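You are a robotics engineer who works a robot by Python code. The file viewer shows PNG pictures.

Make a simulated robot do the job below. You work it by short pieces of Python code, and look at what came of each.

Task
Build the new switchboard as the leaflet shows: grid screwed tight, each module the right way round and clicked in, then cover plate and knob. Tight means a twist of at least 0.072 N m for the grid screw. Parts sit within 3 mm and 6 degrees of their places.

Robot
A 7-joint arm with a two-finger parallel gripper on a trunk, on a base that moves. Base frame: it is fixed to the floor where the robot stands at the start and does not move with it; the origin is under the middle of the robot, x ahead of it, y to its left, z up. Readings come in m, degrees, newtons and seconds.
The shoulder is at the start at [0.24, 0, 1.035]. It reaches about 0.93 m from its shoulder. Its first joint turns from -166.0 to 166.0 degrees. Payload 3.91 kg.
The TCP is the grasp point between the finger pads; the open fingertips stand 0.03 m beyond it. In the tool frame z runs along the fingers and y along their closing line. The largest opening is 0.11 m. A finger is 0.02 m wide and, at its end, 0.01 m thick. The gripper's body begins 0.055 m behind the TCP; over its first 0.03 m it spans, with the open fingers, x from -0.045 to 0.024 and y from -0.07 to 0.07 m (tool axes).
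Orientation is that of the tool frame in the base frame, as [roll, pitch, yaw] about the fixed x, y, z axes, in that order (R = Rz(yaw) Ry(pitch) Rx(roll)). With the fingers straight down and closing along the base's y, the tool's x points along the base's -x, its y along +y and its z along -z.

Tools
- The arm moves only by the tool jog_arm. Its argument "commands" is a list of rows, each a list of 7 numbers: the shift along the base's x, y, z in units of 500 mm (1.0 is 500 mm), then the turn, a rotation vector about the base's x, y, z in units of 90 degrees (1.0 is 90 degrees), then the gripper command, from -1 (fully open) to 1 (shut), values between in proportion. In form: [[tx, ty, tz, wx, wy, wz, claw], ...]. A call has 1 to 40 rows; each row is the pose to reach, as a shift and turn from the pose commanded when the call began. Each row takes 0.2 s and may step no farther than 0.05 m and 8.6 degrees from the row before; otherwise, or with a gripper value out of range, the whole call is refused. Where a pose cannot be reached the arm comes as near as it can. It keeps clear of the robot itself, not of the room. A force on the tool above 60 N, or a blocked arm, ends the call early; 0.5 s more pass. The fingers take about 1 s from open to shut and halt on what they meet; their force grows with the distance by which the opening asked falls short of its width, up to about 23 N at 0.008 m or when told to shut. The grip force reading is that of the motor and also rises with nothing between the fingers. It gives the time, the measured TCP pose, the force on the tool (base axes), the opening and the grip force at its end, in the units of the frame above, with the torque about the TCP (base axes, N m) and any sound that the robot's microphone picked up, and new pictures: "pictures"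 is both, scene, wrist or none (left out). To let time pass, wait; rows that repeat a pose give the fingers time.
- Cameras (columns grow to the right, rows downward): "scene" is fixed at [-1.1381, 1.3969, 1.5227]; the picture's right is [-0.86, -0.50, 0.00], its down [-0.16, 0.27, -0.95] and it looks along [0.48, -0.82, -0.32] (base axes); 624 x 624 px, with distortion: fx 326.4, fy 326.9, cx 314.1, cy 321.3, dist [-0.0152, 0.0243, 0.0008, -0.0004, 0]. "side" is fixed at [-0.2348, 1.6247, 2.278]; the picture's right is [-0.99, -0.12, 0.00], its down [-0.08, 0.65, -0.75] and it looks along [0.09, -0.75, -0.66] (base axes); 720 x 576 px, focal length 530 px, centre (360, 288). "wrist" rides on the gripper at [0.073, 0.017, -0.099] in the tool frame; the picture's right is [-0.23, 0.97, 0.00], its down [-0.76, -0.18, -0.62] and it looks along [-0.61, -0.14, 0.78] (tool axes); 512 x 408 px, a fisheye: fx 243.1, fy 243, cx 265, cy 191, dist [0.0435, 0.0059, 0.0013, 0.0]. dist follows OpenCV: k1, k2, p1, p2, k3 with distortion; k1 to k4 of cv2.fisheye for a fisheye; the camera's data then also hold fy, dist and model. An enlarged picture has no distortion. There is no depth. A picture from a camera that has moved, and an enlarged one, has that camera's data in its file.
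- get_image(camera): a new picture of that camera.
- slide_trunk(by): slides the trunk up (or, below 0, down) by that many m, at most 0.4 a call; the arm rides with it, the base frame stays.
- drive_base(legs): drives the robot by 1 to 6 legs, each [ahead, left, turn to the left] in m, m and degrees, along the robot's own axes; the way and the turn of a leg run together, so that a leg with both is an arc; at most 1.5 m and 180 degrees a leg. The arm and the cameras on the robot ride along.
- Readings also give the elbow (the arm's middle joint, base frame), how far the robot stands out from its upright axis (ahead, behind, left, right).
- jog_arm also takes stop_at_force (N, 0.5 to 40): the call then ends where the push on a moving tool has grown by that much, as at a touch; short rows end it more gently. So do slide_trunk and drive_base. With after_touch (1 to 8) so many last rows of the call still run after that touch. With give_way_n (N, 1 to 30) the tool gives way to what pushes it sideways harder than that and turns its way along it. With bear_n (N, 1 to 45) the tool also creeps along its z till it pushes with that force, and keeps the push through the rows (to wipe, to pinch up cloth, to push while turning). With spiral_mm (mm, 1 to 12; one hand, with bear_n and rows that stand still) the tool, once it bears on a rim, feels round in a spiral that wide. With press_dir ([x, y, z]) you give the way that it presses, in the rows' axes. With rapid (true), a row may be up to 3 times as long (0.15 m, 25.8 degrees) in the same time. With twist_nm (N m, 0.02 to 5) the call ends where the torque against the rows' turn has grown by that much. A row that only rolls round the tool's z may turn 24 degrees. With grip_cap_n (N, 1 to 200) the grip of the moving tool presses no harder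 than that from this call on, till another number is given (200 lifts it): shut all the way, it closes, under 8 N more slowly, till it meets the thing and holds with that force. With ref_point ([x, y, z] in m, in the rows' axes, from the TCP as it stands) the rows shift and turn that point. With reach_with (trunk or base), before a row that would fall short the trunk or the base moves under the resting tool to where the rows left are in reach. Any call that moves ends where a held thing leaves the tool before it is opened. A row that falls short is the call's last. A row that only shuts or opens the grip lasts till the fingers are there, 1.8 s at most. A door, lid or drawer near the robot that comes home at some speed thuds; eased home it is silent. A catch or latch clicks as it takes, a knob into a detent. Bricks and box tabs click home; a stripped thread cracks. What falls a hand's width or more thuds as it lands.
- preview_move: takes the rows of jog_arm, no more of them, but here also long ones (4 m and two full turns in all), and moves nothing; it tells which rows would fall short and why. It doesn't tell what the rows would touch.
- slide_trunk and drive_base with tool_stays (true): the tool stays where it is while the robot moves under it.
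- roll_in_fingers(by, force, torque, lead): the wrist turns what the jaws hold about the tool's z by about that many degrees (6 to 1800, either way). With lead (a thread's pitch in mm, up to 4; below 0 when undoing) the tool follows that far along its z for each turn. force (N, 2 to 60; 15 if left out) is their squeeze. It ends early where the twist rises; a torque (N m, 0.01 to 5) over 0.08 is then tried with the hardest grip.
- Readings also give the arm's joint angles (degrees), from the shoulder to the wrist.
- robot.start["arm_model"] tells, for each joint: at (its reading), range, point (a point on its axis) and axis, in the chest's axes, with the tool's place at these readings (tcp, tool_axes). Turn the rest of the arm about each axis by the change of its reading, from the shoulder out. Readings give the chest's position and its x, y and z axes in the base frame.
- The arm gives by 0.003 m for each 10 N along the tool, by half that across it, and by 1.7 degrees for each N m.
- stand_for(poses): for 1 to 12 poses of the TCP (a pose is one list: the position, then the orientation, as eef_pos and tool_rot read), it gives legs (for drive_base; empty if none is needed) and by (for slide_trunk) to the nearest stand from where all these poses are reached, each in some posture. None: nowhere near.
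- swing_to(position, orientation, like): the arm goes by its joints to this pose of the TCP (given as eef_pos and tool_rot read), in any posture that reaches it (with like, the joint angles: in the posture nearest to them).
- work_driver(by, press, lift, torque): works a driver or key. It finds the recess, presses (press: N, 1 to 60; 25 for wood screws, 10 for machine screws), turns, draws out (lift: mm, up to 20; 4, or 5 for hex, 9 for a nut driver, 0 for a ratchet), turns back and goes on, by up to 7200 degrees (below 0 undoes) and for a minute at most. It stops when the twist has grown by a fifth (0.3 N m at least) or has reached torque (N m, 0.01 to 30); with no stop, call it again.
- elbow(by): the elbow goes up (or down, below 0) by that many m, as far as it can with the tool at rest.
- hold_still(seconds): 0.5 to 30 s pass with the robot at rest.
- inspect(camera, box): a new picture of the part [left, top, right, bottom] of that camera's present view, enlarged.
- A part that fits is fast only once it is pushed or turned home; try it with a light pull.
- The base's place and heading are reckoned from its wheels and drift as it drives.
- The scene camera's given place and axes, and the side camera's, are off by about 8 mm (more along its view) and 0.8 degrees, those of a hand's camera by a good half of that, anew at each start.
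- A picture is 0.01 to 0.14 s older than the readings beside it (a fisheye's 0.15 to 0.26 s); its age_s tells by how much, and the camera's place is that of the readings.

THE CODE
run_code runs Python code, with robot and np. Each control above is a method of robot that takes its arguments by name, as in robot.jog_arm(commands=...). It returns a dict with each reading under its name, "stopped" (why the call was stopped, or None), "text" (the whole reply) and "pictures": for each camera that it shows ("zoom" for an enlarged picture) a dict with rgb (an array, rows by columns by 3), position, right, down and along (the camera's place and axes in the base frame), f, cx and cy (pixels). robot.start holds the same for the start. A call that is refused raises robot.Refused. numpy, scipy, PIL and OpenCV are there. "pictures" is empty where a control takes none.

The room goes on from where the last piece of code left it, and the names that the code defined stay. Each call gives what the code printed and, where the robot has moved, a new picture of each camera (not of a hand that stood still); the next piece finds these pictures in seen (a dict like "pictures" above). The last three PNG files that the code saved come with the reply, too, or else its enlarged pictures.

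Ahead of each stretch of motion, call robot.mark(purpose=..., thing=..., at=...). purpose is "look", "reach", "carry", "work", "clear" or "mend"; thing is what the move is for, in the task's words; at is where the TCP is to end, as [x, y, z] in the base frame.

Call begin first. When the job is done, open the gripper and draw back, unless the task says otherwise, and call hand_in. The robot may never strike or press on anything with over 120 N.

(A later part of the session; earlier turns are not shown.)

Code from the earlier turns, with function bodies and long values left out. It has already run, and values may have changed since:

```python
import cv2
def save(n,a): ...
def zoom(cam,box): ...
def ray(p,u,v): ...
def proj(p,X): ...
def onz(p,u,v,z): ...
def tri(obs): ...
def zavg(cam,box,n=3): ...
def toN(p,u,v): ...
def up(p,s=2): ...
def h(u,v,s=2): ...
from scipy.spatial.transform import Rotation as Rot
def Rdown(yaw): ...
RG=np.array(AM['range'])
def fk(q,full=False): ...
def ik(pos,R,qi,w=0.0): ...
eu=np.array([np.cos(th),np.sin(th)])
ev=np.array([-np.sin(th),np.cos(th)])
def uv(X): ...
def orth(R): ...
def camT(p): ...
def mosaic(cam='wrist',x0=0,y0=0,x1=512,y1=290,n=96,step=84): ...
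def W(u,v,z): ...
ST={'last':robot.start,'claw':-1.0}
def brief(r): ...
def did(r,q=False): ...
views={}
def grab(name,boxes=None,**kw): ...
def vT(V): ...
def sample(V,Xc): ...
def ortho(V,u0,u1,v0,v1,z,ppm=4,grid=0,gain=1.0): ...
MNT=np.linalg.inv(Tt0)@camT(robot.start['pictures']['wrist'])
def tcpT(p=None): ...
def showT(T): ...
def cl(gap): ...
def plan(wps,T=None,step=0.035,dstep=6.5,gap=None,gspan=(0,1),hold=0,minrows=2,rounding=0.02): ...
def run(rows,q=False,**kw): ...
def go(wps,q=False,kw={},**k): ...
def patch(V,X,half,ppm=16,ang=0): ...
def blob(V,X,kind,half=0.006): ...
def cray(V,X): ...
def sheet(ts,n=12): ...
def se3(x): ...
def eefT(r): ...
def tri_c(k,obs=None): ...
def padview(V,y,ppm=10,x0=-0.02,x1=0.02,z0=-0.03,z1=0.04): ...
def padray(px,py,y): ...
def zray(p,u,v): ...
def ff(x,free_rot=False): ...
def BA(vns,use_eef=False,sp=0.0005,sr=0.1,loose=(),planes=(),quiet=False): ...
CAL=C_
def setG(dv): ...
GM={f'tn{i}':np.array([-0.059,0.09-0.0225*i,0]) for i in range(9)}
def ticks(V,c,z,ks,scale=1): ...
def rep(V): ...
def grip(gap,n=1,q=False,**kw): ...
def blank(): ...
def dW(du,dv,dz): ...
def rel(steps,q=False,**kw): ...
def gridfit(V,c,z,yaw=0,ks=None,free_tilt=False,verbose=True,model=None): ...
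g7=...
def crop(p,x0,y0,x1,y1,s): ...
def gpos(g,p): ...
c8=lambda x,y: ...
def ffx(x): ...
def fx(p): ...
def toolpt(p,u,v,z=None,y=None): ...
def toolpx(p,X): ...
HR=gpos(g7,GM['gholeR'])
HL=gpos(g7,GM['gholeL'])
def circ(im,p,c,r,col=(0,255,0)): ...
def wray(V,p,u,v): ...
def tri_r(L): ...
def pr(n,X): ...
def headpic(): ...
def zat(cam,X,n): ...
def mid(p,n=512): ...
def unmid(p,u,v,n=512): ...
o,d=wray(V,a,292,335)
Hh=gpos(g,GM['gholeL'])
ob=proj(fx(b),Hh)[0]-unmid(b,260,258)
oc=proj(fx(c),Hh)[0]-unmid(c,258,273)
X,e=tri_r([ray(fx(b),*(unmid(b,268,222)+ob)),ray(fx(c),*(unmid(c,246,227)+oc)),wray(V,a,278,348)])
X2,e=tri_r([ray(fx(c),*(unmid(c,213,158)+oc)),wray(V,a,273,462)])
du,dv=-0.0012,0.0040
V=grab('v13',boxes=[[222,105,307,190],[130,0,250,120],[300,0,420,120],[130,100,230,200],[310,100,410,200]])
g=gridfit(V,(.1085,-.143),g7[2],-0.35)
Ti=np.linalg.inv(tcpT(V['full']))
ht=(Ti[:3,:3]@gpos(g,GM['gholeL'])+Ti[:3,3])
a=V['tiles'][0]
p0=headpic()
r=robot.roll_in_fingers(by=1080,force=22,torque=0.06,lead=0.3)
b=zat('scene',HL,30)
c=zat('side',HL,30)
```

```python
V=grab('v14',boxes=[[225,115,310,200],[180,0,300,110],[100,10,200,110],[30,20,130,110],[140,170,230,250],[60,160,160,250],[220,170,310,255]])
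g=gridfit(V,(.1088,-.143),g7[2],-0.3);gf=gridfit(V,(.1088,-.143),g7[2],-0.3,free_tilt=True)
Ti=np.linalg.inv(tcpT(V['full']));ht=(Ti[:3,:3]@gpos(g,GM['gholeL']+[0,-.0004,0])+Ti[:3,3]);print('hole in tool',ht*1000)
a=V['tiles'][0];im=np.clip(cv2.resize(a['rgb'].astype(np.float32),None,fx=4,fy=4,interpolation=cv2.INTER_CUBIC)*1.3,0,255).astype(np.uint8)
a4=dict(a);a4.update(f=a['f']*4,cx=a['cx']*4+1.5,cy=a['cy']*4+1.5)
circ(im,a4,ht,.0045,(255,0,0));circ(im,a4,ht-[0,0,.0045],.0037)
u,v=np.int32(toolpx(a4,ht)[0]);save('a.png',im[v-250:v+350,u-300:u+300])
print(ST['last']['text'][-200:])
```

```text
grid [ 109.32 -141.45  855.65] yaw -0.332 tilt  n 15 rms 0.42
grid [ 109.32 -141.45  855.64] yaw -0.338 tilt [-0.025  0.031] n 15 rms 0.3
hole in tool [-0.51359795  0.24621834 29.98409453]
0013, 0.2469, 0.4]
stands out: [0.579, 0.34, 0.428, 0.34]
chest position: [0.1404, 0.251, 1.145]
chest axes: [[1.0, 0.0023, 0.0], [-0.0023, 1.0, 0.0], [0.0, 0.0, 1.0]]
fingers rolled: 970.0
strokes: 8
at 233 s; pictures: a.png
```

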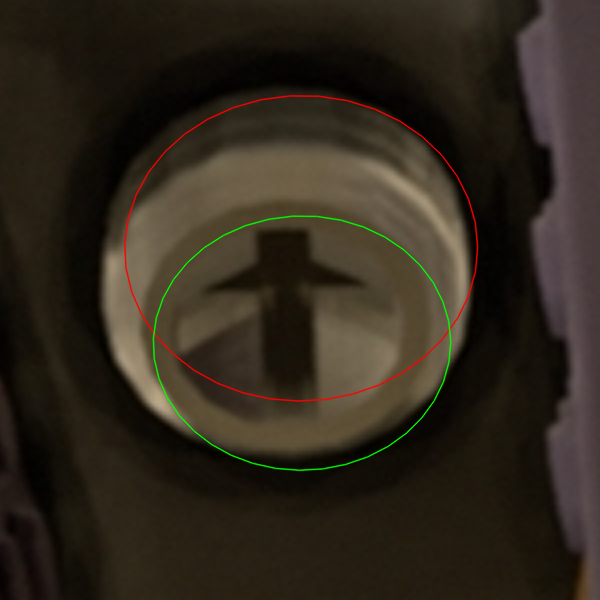

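```python
im1=ortho(views['v8'],0.17,0.41,-0.625,-0.565,0.8145,4,0.01,1.2);im2=ortho(views['v8'],0.36,0.40,-0.61,-0.585,0.8045,24,0.005,1.5)
im3=ortho(views['v2'],0.17,0.41,-0.625,-0.565,0.8145,4,0.01,1.2)
im4=patch(views['v11'],gpos(np.array([.10893,-.14226,.85495,-.18]),GM['gholeR']+[0,0,.0042]),0.006,40)[0];im5=patch(V,gpos(g,GM['gholeL']+[0.0003,-.0008,.0042]),0.006,40)[0]
save('a.png',np.hstack([im1[:960],im3[:960],im2[:960],np.clip(np.vstack([im4[:480],im5[:480]])*1.8,0,255)]))
def Rhold(alpha,side):
    # pick pose: tool z leans toward +u by alpha; side=+1 camera on the tip side
    U=np.r_[eu,0];Vv=np.r_[ev,0];Z=np.array([0,0,1.]);a_=np.radians(alpha)
    z=np.sin(a_)*U-np.cos(a_)*Z;x=side*(np.cos(a_)*U+np.sin(a_)*Z);return np.c_[x,np.cross(z,x),z]
chest=np.array(ST['last']['chest position']);qn=np.array(ST['last']['joint angles'])
Rup=Rot.from_rotvec(np.r_[ev,0]*np.pi/2).as_matrix()
def follow(q,a0,R0,a1,R1,n=8):
    rv=(Rot.from_matrix(R1)*Rot.from_matrix(R0).inv()).as_rotvec();worst=0;mm=999
    for s_ in np.linspace(0,1,n+1)[1:]:
        q,e=ik(a0+(a1-a0)*s_-chest,Rot.from_rotvec(rv*s_).as_matrix()@R0,q);worst=max(worst,e);mm=min(mm,np.minimum(q-RG[:,0],RG[:,1]-q).min())
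    return q,worst,mm
Tn=tcpT()
for side in (-1,1):
  for al in (30,):
    Rp=Rhold(al,side);pp=W(.225,-.594,.832)
    q,e,mm=follow(qn,Tn[:3,3],Tn[:3,:3],pp,Rp);print(side,al,'pick',q.round(0),round(e,2),round(mm))
    for psi in (-150,-120,-90,-60,90,120,150,180):
        Ru=Rot.from_euler('z',psi,degrees=True).as_matrix()@Rup@Rp
        out=[]
        q1,e1,m1=follow(q,pp,Rp,HR+[0,0,.15],Ru);q2,e2,m2=follow(q1,HR+[0,0,.15],Ru,HL+[0,0,.15],Ru,4)
        print('  psi',psi,'R',q1.round(0),round(e1,2),round(m1),'L',q2.round(0),round(e2,2),round(m2))
```

```text
-1 30 pick [-33.  78. 104. 116. 137.  86.  84.] 0.0 14
  psi -150 R [-21. 124. 147. 147. 126. 102. 172.] 15.51 0 L [-64. 124. 147. 147. 164.  95. 172.] 24.58 0
  psi -120 R [-30. 124. 141. 147. 113. 103. 172.] 8.92 0 L [-60. 124. 147. 147. 143. 101. 172.] 16.66 0
  psi -90 R [-48. 118. 117. 139.  89. 115. 172.] 6.07 0 L [-58. 124. 147. 138. 122.  98. 172.] 13.17 0
  psi -60 R [-52. 118. 116. 121.  71. 115. 172.] 2.2 0 L [-64. 124. 134. 125.  94. 102. 172.] 11.98 0
  psi 90 R [-104.   59.   75.  116.   55.   95.   63.] 0.0 20 L [-101.   69.   70.   80.   51.  115.   86.] 0.0 0
  psi 120 R [-118.   49.   76.  131.   73.   82.   41.] 0.0 12 L [-113.   59.   65.   97.   61.   97.   65.] 0.0 18
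  psi 150 R [-76.   9.  21. 147. 112. 110.  25.] 0.26 0 L [-84.  28.  12. 115. 101. 112.  41.] 0.0 3
  psi 180 R [ 20.  23. -72. 147. 154. 115.  33.] 7.16 0 L [-33.  23. -43. 132. 136. 115.  38.] 4.01 0
1 30 pick [-36.  48.  86. 116. 158. 102. -71.] 0.0 6
  psi -150 R [-85.  68.  92. 147. 164. 111. 101.] 8.34 0 L [-118.   22.   63.  144.  154.   89.  172.] 7.34 0
  psi -120 R [-65. 112. 107. 147. 121. 115.  32.] 1.91 0 L [-114.   84.   96.  143.  158.   97.   88.] 2.27 0
  psi -90 R [-56. 118. 111. 135.  93. 115.  10.] 0.0 0 L [-85. 124. 116. 131. 118.  96.  36.] 0.0 0
  psi -60 R [-53. 119. 116. 119.  71. 115.  -2.] 0.0 0 L [-73. 124. 124. 114.  93. 104.  24.] 0.0 0
  psi 90 R [ -89.   38.   50.  116.   67.  115. -128.] 0.0 0 L [-101.   69.   70.   80.   51.  115.  -94.] 0.0 0
  psi 120 R [ -87.   22.   35.  131.   87.  113. -144.] 0.0 0 L [ -97.   44.   37.   97.   77.  115. -122.] 0.0 0
  psi 150 R [ -42.    9.  -14.  147.  114.  114. -153.] 0.25 0 L [ -79.   28.    6.  115.  103.  115. -138.] 0.0 0
  psi 180 R [  20.   23.  -72.  147.  153.  115. -147.] 7.16 0 L [ -33.   23.  -43.  132.  136.  115. -142.] 4.01 0
at 233 s; pictures: a.png
```

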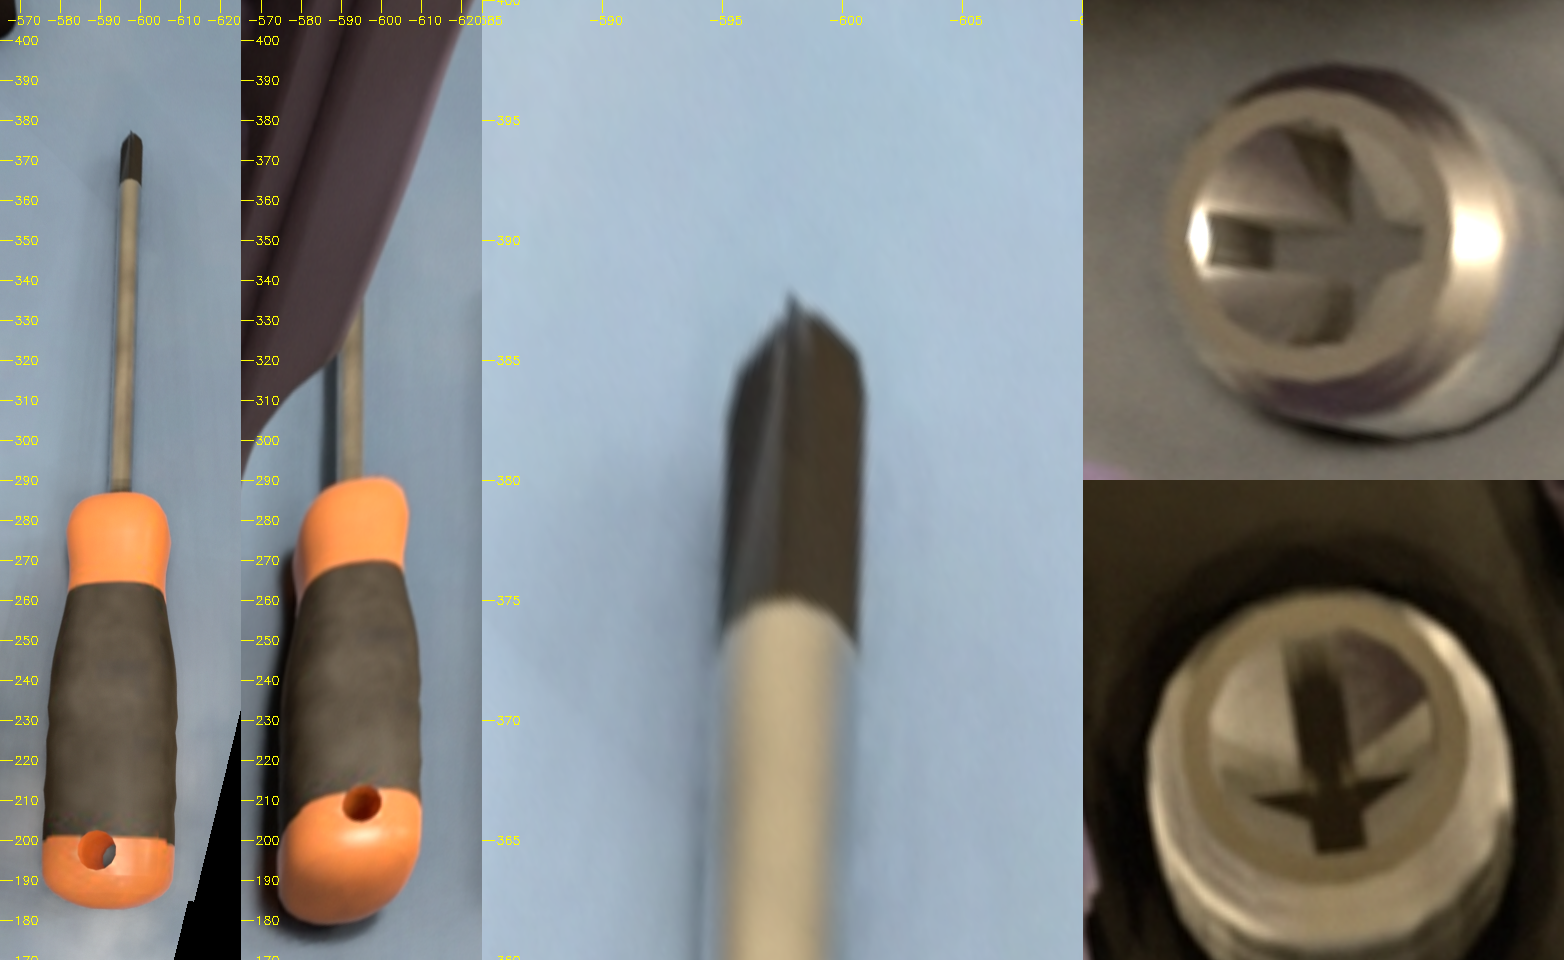

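```python
Rp=Rot.from_euler('z',-1.57,degrees=True)*Rot.from_matrix(Rhold(30,-1));PP=W(0.214,-0.5932,0.8334)
robot.mark(purpose='reach',thing='screwdriver',at=PP.tolist())
p=tcpT()[:3,3]
wps=[(p+[0,0,0.04],None),(W(0.17,-0.45,0.95),Rot.from_euler('z',5,degrees=True)*Rot.from_matrix(Rhold(22,-1))),(PP+dW(-0.02,0,0.085),Rp),(PP+dW(-0.012,0,0.045),None)]
rows=plan(wps,gap=0.048,gspan=(0.15,0.6),hold=2,step=0.038,rounding=0.03);print(len(rows),robot.preview_move(commands=rows)['text'])
r=run(rows);print(showT(tcpT()),(tcpT()[:3,3]-wps[-1][0])*1000)
V=grab('v15',boxes=[[200,40,320,160],[200,130,320,250],[230,170,315,255]])
save('a.png',np.hstack([t['rgb'] for t in V['tiles']]))
```

```text
21 every row is in reach
time_s:237.8 | eef_pos:[0.6914, 0.0713, 0.8793] | tool_rot:[-179.8, 30.1, -173.6] | force:[0.1, 0.3, -0.6] | moment:[0.01, 0.01, -0.01] | finger_gap:0.0477 | gripper_force:0.1 | joint angles:[-31.0, 93.9, 106.4, 122.5, 126.0, 80.0, 75.0]
    None ['mean force: [-0.06, 0.22, 0.03]', "joints allow a turn about the tool's z of: [110.0, -290.0]"]
uv [ 0.2008 -0.594 ] z 0.8793 xyz [0.6909 0.0724 0.8793] rpy [-179.8    30.22 -173.65] [-1.07383602 -0.94268743  0.87433322]
at 238 s; pictures: scene, wrist, side, a.png
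```

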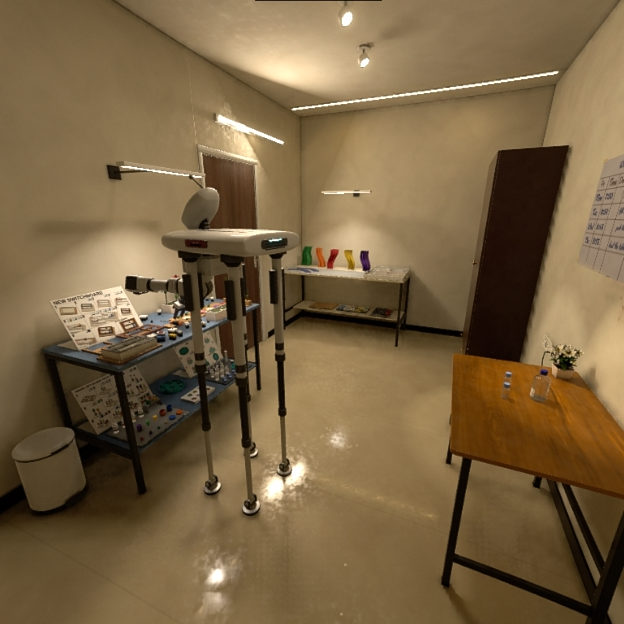

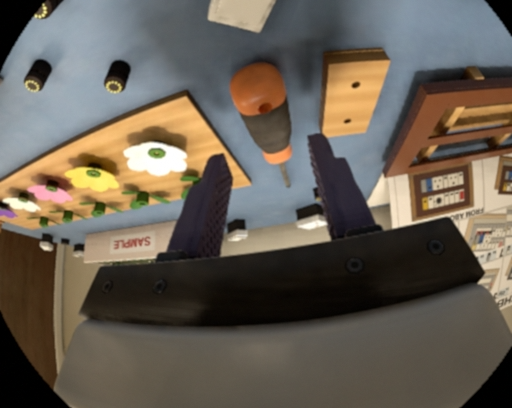

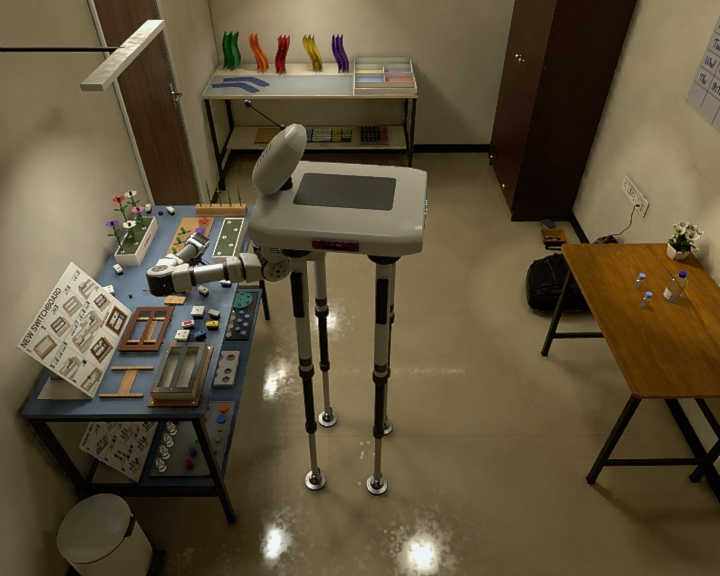

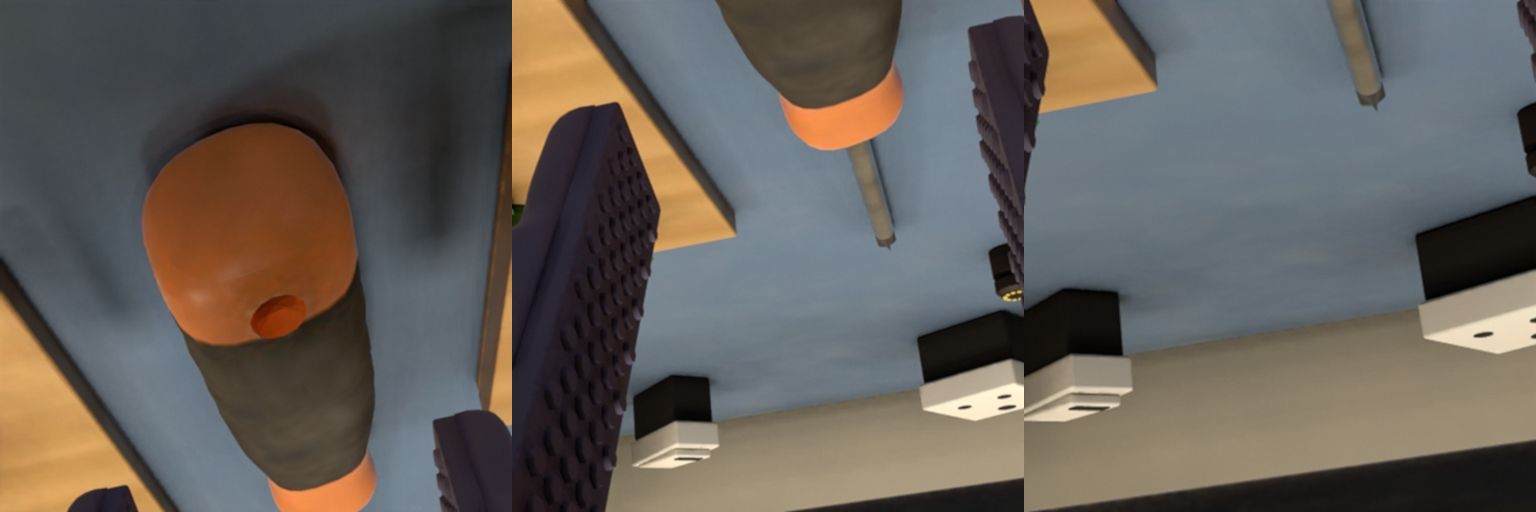

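```python
def wz(V,p,u,v,z):
    o,d=wray(V,p,u,v);return o+d*(z-o[2])/d[2]
pr('butt',wz(V,V['tiles'][0],250,232,0.8155));pr('neck',wz(V,V['tiles'][1],841-512,100,0.812));pr('tip',wz(V,V['tiles'][2],1372-1024,100,0.8055))
r=go([(PP+dW(-0.002,0,0.012),None),(PP,None)],step=0.008,rounding=0.006,kw=dict(stop_at_force=6))
if not r['stopped']:
    r=grip(0.0,n=2)
a=zoom('wrist',[205,110,335,240]);b=zat('scene',PP,44);save('a.png',np.hstack([a['rgb'],mid(b)]))
```

```text
butt [ 194.97 -591.92] 815.5
neck [ 281.44 -595.59] 812.0
tip [ 384.71 -598.71] 805.5
time_s:240.3 | eef_pos:[0.7049, 0.0735, 0.8339] | tool_rot:[-179.8, 30.1, -173.6] | force:[-0.1, 0.0, 0.4] | moment:[0.01, 0.01, 0.01] | finger_gap:0.0477 | gripper_force:0.0 | joint angles:[-30.0, 89.5, 111.1, 118.1, 131.6, 77.1, 75.4]
    None ["joints allow a turn about the tool's z of: [120.0, -290.0]"]
   cam-TCP uv [ 0.2157 -0.5947] z 0.8333 xyz [0.7058 0.0736 0.8333] rpy [-179.82   30.15 -173.69]  miss mm [ 1.87 -1.29 -0.06]
time_s:241.5 | eef_pos:[0.7047, 0.0735, 0.8341] | tool_rot:[-179.8, 30.1, -173.6] | force:[0.0, 0.1, 0.1] | moment:[0.01, -0.01, 0.07] | finger_gap:0.0328 | gripper_force:23.0 | joint angles:[-30.0, 89.5, 111.1, 118.1, 131.5, 77.1, 75.4]
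    None ['mean force: [0.02, -0.02, -0.05]', "joints allow a turn about the tool's z of: [120.0, -290.0]"]
at 242 s; pictures: scene, wrist, side, a.png
```

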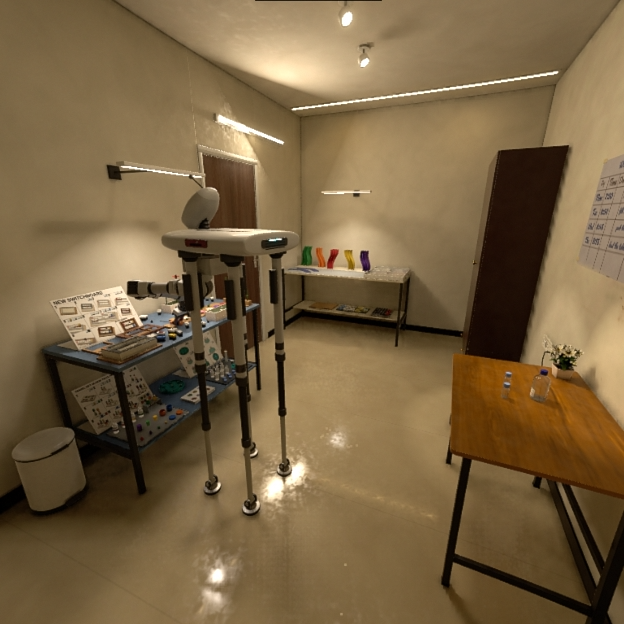

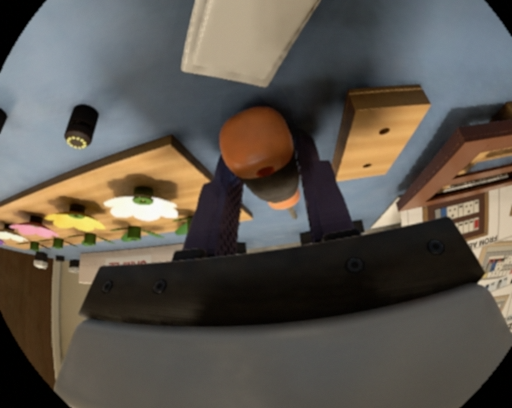

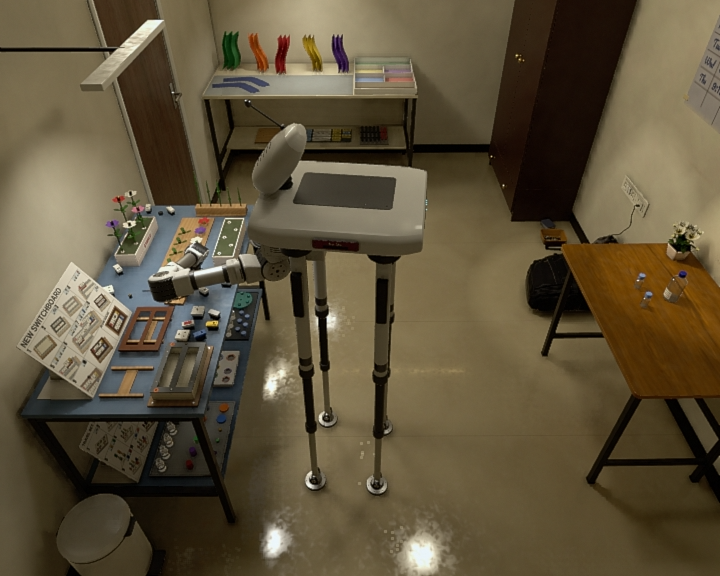

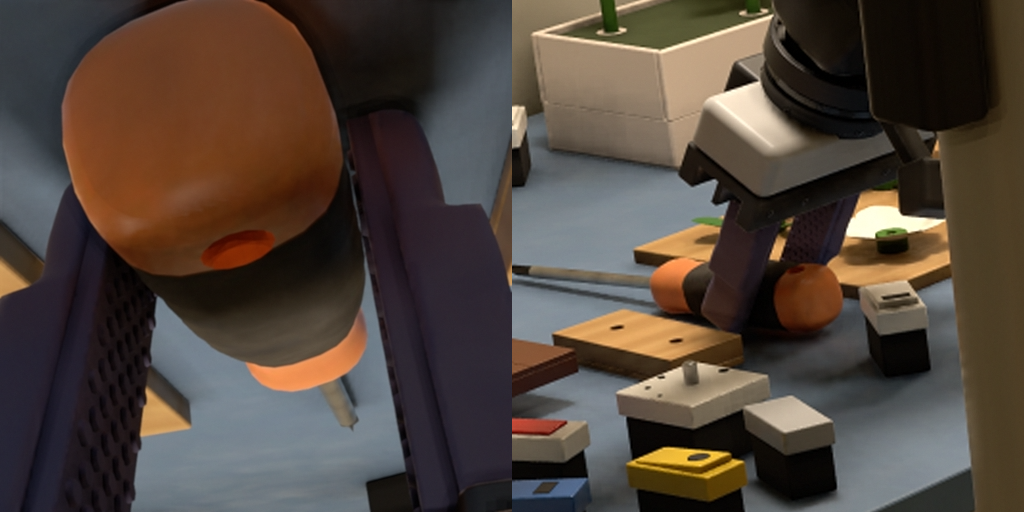

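```python
Tg=tcpT();Tgi=np.linalg.inv(Tg);TGRAB=Tg.copy()
def toT(Ti,X): return Ti[:3,:3]@X+Ti[:3,3]
tipT=toT(Tgi,W(0.387,-0.5985,0.8055));hT=toT(Tgi,W(0.226,-0.594,0.8145));print(tipT*1000,hT*1000)
print('tip seen',toolpt(a,350,420,z=tipT[2])*1000)
tipT[1]=0;hT[1]=0;axT=(tipT-hT)/np.linalg.norm(tipT-hT)
upT=Tgi[:3,:3]@(np.cos(np.radians(10))*np.array([0,0,1.])+np.sin(np.radians(10))*np.r_[ev,0])
def usepose(bladeang,axT_=None):
    """tool rotation with the driver upright and its reference blade at this angle from the table's u"""
    ax=axT if axT_ is None else axT_
    b1=upT-ax*(upT@ax);b1/=np.linalg.norm(b1);Mt=np.c_[ax,b1,np.cross(ax,b1)]
    w1=np.array([0,0,-1.]);t_=np.radians(bladeang);w2=np.r_[np.cos(t_)*eu+np.sin(t_)*ev,0];return Rot.from_matrix(np.c_[w1,w2,np.cross(w1,w2)]@Mt.T)
HRs=W(0.1087,-0.2475,0.859);HLs=W(0.1090,-0.040,0.859)
Ru=usepose(99);print(Ru.as_euler('xyz',degrees=True),Ru.as_matrix()[:,2])
p=Tg[:3,3];hov=HRs+[0,0,0.014]-Ru.apply(tipT)
from scipy.spatial.transform import Slerp
sl=Slerp([0,1],Rot.concatenate([Rot.from_matrix(Tg[:3,:3]),Ru]))
wps=[(p+dW(-0.005,0,0.06),None),(p+dW(-0.03,0.08,0.17),sl(0.35)),(hov+[0,0,0.03],Ru),(hov,None)]
rows=plan(wps,hold=2,step=0.035,dstep=6,rounding=0.03)
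for w in rows[::2]:
    X=p+np.array(w[:3])*.5+(Rot.from_rotvec(np.array(w[3:6])*np.pi/2)*Rot.from_matrix(Tg[:3,:3])).apply(tipT);print((uv(X)*1000).round(),round(X[2]*1000),end='; ')
def torow(T0_,pos,R): return [*((pos-T0_[:3,3])/.5),*((R*Rot.from_matrix(T0_[:3,:3]).inv()).as_rotvec()/(np.pi/2)),ST['claw']]
ext=[[float(x) for x in torow(Tg,HRs-usepose(b_).apply(tipT),usepose(b_))] for b_ in range(99,30,-8)]
print(len(rows));print(robot.preview_move(commands=rows+ext)['text'])
```

```text
[-1.34186740e+02 -2.82395441e-03  1.10337370e+02] [ 0.57000378  0.88317882 21.66897033]
tip seen [-133.28815619    2.91031496  110.33736996]
[180.         -56.65553981 -83.34577188] [ 0.09680169 -0.82975357 -0.54967122]
[ 386. -598.] 817; [ 380. -592.] 866; [ 368. -554.] 878; [ 351. -520.] 887; [ 331. -489.] 897; [ 305. -450.] 896; [ 274. -407.] 889; [ 242. -368.] 885; [ 208. -333.] 883; [ 175. -302.] 885; [ 142. -275.] 891; [ 113. -251.] 899; [ 109. -247.] 873; [ 109. -247.] 873; 27
every row is in reach
at 242 s; pictures: scene, wrist, side
```

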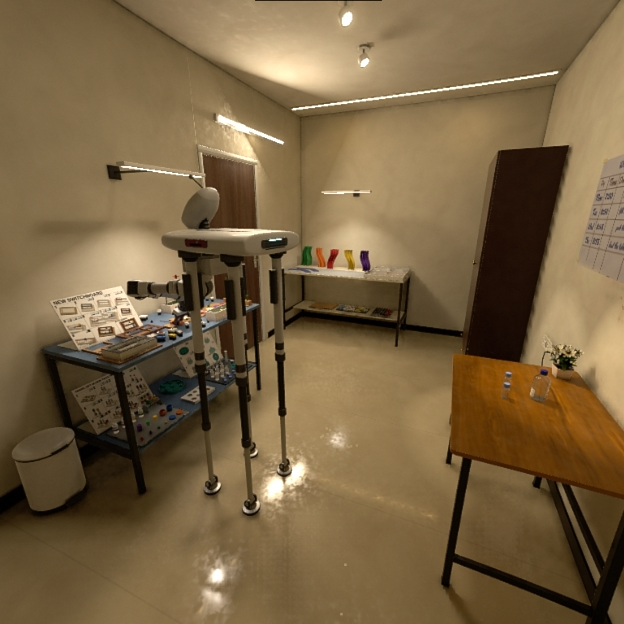

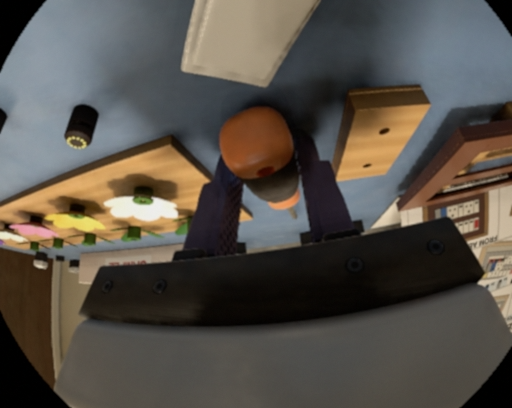

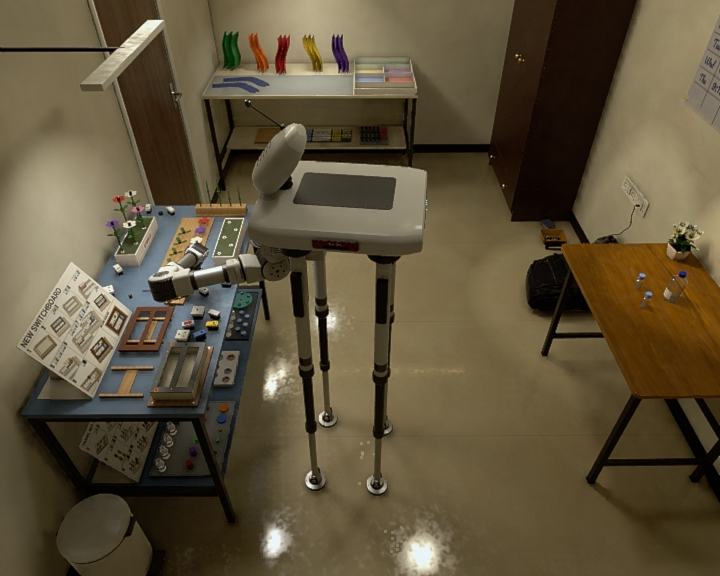

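```python
robot.mark(purpose='carry',thing='screwdriver',at=hov.tolist())
r=run(rows);T=tcpT();print(showT(T),(T[:3,3]-hov)*1000,r['elbow'])
def mark_(im,p,X,col=(0,255,0),off=(0,0)):
    u,v=proj(p,X)[0]-off;cv2.drawMarker(im,(int(round(u)),int(round(v))),col,cv2.MARKER_CROSS,9,1)
a=zoom('wrist',[250,165,335,250]);b=zat('scene',HRs+[0,0,.07],60);c=zat('side',HRs+[0,0,.07],70)
save('a.png',np.hstack([np.pad(a['rgb'],((0,64),(0,0),(0,0))),b['rgb'][24:600],c['rgb']]))
```

```text
time_s:247.2 | eef_pos:[0.552, 0.4216, 1.0449] | tool_rot:[-179.7, -56.6, -83.6] | force:[0.5, -0.9, -1.1] | moment:[0.01, 0.02, 0.01] | finger_gap:0.0328 | gripper_force:23.0 | joint angles:[-103.3, 70.7, 74.4, 114.3, 47.7, 91.9, 65.4]
    None ['mean force: [0.19, -0.08, -1.07]', "joints allow a turn about the tool's z of: [120.0, -160.0]"]
uv [ 0.1078 -0.2289] z 1.0434 xyz [0.5511 0.4223 1.0434] rpy [-179.7  -56.6  -83.7] [-1.15306847  0.08226114 -2.33195696] [0.1913, 0.5925, 1.0343]
at 247 s; pictures: scene, wrist, side, a.png
```

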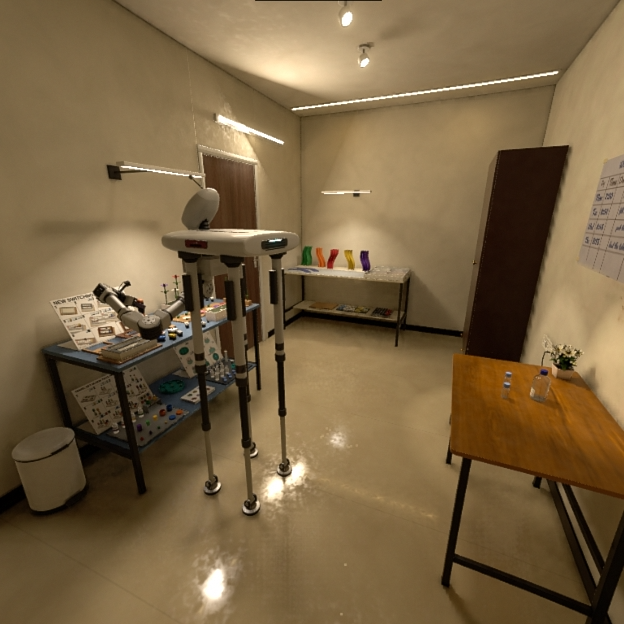

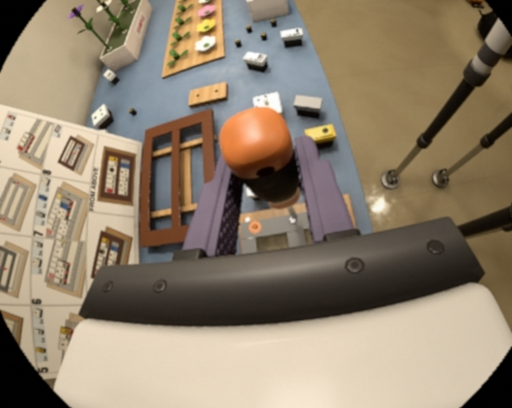

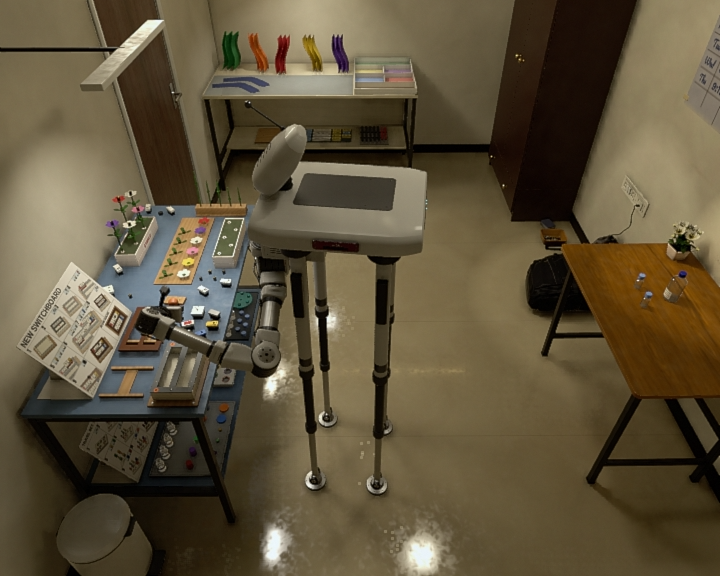

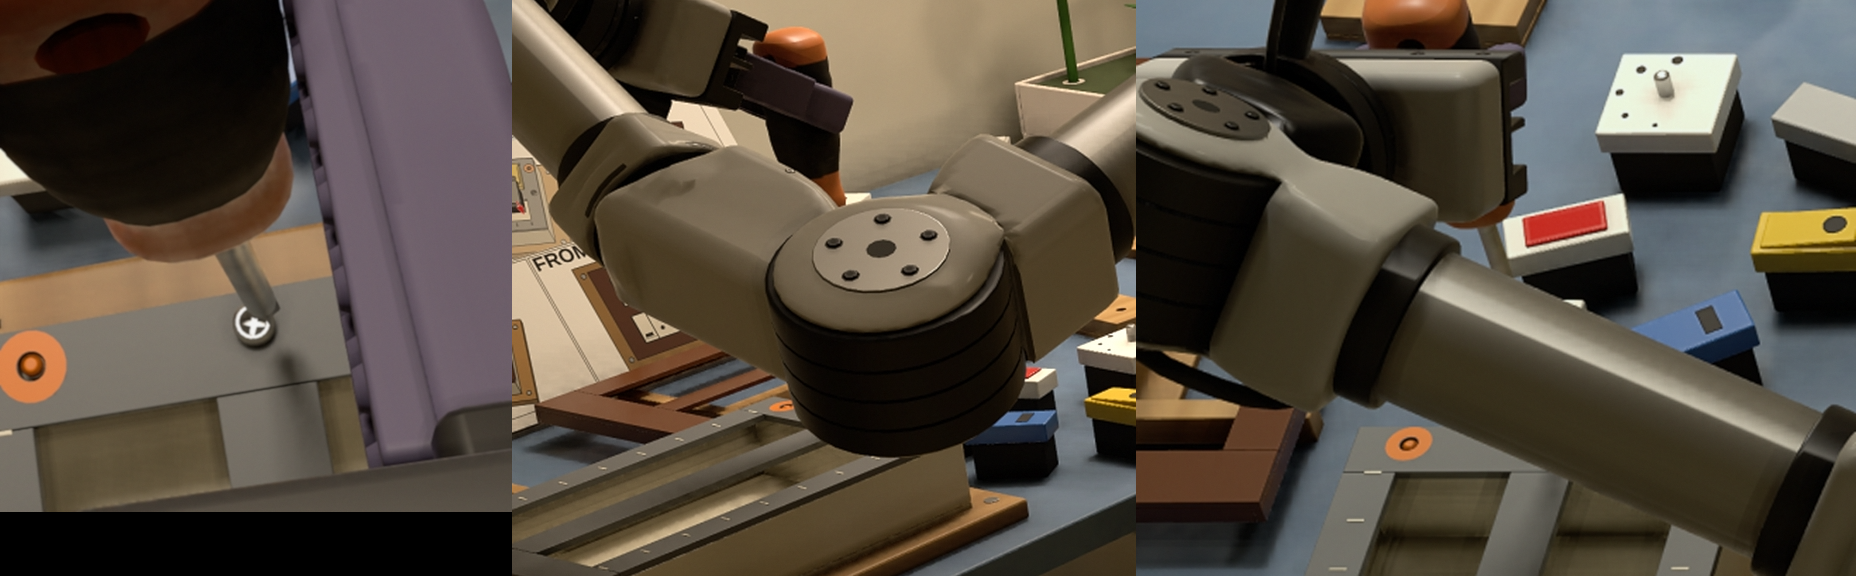

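```python
def wavg(box,n=3): return zavg('wrist',box,n)
def big(p,cx_,cy_,half,s,gain=1.3):
    q=dict(p);x0,y0=int(cx_-half),int(cy_-half);q['rgb']=np.clip(cv2.resize(p['rgb'][y0:y0+2*half,x0:x0+2*half].astype(np.float32),None,fx=s,fy=s,interpolation=cv2.INTER_CUBIC)*gain,0,255).astype(np.uint8)
    q.update(f=p['f']*s,cx=(p['cx']-x0+.5)*s-.5,cy=(p['cy']-y0+.5)*s-.5);return q
a=wavg([250,175,335,260]);u,v=toolpx(a,tipT)[0];print(u,v)
q=big(a,u,v-10,60,7);im=q['rgb'].copy()
Ti=np.linalg.inv(T);sT=toT(Ti,HRs);print('screw in tool',sT*1000,'along axis from tip',(sT-tipT)@axT*1000)
for X,col in [(tipT,(0,255,0)),(tipT-axT*0.004,(0,255,255)),(tipT-axT*0.05,(0,255,255)),(sT,(255,0,0))]:
    uu,vv=toolpx(q,X)[0];cv2.drawMarker(im,(int(uu),int(vv)),col,cv2.MARKER_CROSS,12,1)
save('a.png',im)
```

```text
252.61541640981974 252.5704450913401
screw in tool [-143.70829276   -0.63051631  117.0665569 ] along axis from tip 11.652965704942206
at 247 s; pictures: a.png
```

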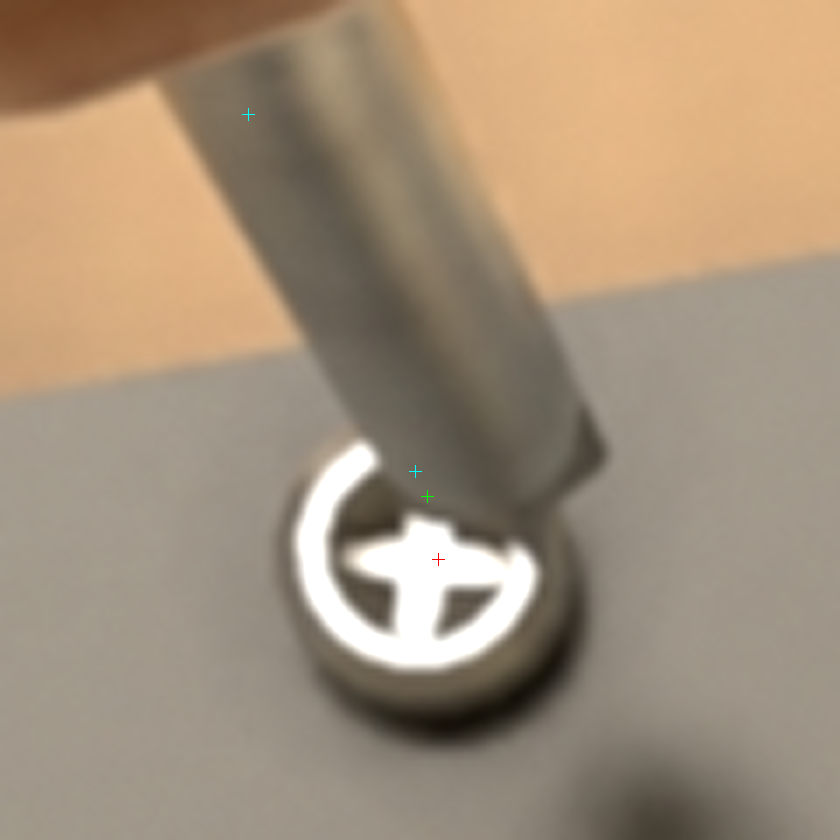

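```python
def toolplane(p,u,v,X0,n):
    Tm=MNT@CAL;d=Tm[:3,:3]@zray(p,u,v);o=Tm[:3,3];return o+d*((X0-o)@n)/(d@n)
tip2=toolplane(q,514,486,tipT,axT);s2=toolplane(q,418,548,sT,axT)
print('tip',tip2*1000,'screw',s2*1000)
Sw=T[:3,:3]@s2+T[:3,3];pr('screw',Sw);pr('tip',T[:3,:3]@tip2+T[:3,3])
tipT=tip2;axT=(tipT-hT)/np.linalg.norm(tipT-hT)
print('axis now',T[:3,:3]@axT)
def tiprows(seq,T_=None):
    """seq: [(tip position, blade angle)] -> rows, from the present measured pose"""
    T_=tcpT() if T_ is None else T_
    return [[float(x) for x in torow(T_,X-usepose(b_).apply(tipT),usepose(b_))] for X,b_ in seq]
def bladeang(T_):
    w=T_[:3,:3]@upT;return np.degrees(np.arctan2(w[:2]@ev,w[:2]@eu))
b0=bladeang(T);print(b0)
robot.mark(purpose='work',thing='grid screw',at=(Sw-[0,0,.002]-usepose(b0-9).apply(tipT)).tolist())
t0=T[:3,:3]@tipT+T[:3,3];e1=Sw+[0,0,0.005]
r=run(tiprows([(t0+(e1-t0)*f,b0-9*f) for f in (0.3,0.7,1,1,1)],T))
T=tcpT();a=wavg([250,175,335,260]);u,v=toolpx(a,tipT)[0];q=big(a,u,v-10,60,7);im=q['rgb'].copy()
sT=toT(np.linalg.inv(T),Sw);print(sT*1000,(sT-tipT)@axT)
for X,col in [(tipT,(0,255,0)),(tipT+axT*((sT-tipT)@axT),(0,255,255)),(sT,(255,0,0))]:
    uu,vv=toolpx(q,X)[0];cv2.drawMarker(im,(int(uu),int(vv)),col,cv2.MARKER_CROSS,12,1)
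save('a.png',im)
```

```text
tip [-134.23338599    2.55043729  110.26647767] screw [-143.45770752   -1.18679822  117.44739214]
screw [ 109.25 -247.96] 859.0
tip [ 105.49 -246.99] 870.64
axis now [-1.29770983e-02 -9.78746957e-06 -9.99915794e-01]
98.91065417317935
time_s:248.3 | eef_pos:[0.556, 0.422, 1.0383] | tool_rot:[-178.3, -57.0, -93.8] | force:[0.1, 0.2, -1.1] | moment:[0.04, -0.04, 0.04] | finger_gap:0.0328 | gripper_force:22.2 | joint angles:[-98.8, 70.6, 74.5, 110.0, 46.5, 97.6, 71.6]
    None ['mean force: [-0.36, -0.49, -1.23]', "joints allow a turn about the tool's z of: [110.0, -160.0]"]
[-138.64017525    3.03669876  113.14566903] 0.0052709945799929775
at 248 s; pictures: scene, wrist, side, a.png
```

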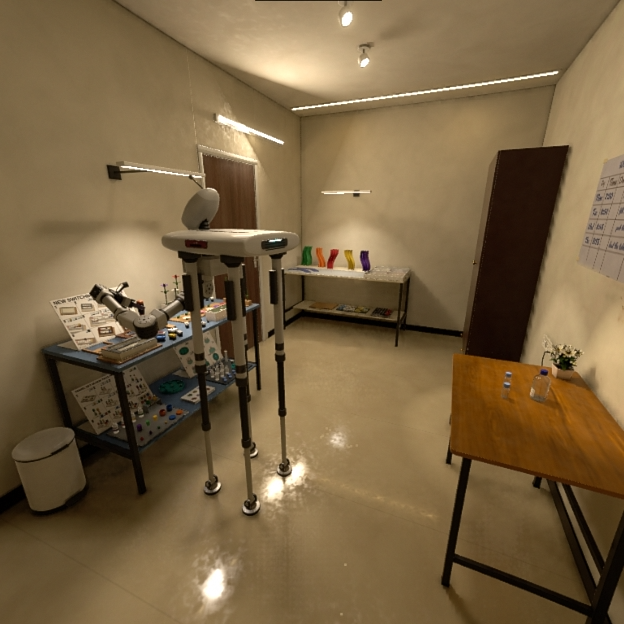

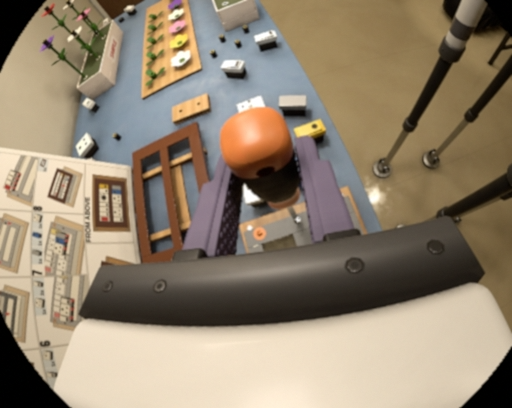

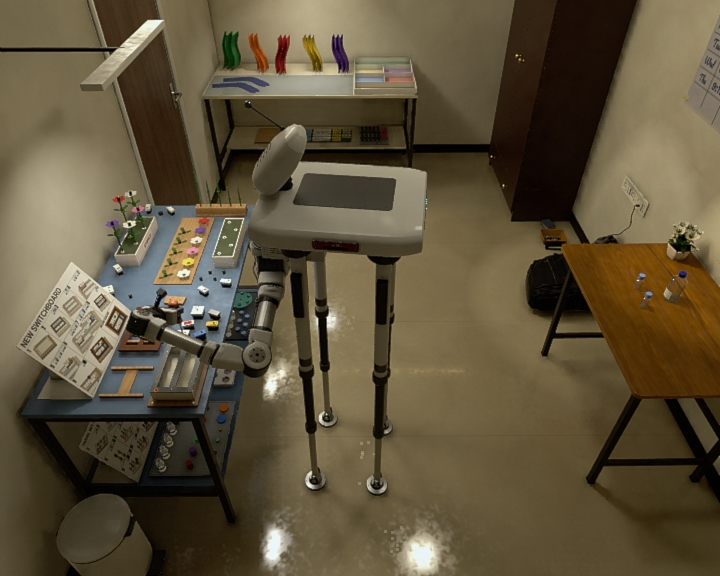

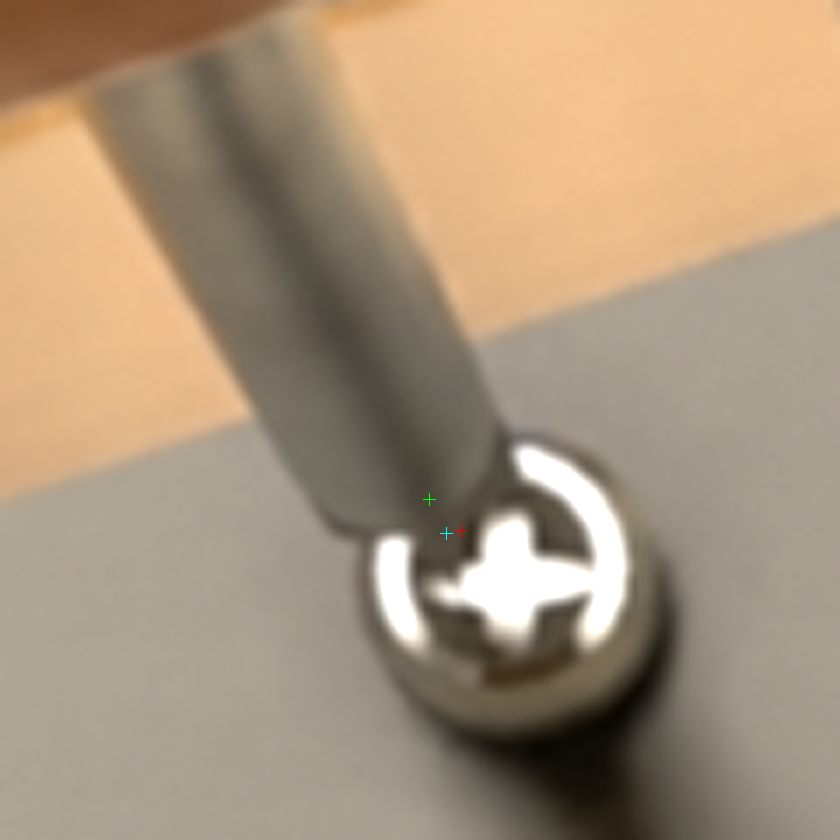

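```python
s2=toolplane(q,503,565,sT,axT);Sw=T[:3,:3]@s2+T[:3,3];t0=T[:3,:3]@tipT+T[:3,3];b0=bladeang(T);pr('screw',Sw);pr('tip',t0)
seq=[(np.r_[(t0+(Sw-t0)*.6)[:2],t0[2]-0.001],b0-3),(np.r_[Sw[:2],t0[2]-0.002],b0-6)]+[(np.r_[Sw[:2],t0[2]-0.002-0.0008*i],b0-6) for i in range(1,13)]
r=run(tiprows(seq,T),stop_at_force=4)
def tipview():
    T=tcpT();a=wavg([250,175,335,260],2);u,v=toolpx(a,tipT)[0];q=big(a,u,v-10,60,5);pr('tip',T[:3,:3]@tipT+T[:3,3]);print('blade',round(bladeang(T),1));return T,q
T,q=tipview();save('a.png',q['rgb'])
```

```text
screw [ 108.39 -246.6 ] 858.99
tip [ 109.63 -248.03] 864.27
time_s:250.3 | eef_pos:[0.5567, 0.4221, 1.035] | tool_rot:[-178.5, -56.5, -99.7] | force:[0.8, 0.3, 0.3] | moment:[-0.05, -0.01, -0.03] | finger_gap:0.0328 | gripper_force:23.1 | joint angles:[-96.0, 71.6, 75.0, 107.4, 45.6, 101.7, 75.5]
    stopped in row 7: the force on the tool changed by as much as was asked; the commanded pose now lies on the row's line, as far along as the tool got ["joints allow a turn about the tool's z of: [100.0, -160.0]", "stopped in row 7: the force on the tool changed by as much as was asked; the commanded pose now lies on the row's line, as far along as the tool got"]
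tip [ 108.9  -244.74] 862.34
blade 83.9
at 250 s; pictures: scene, wrist, side, a.png
```

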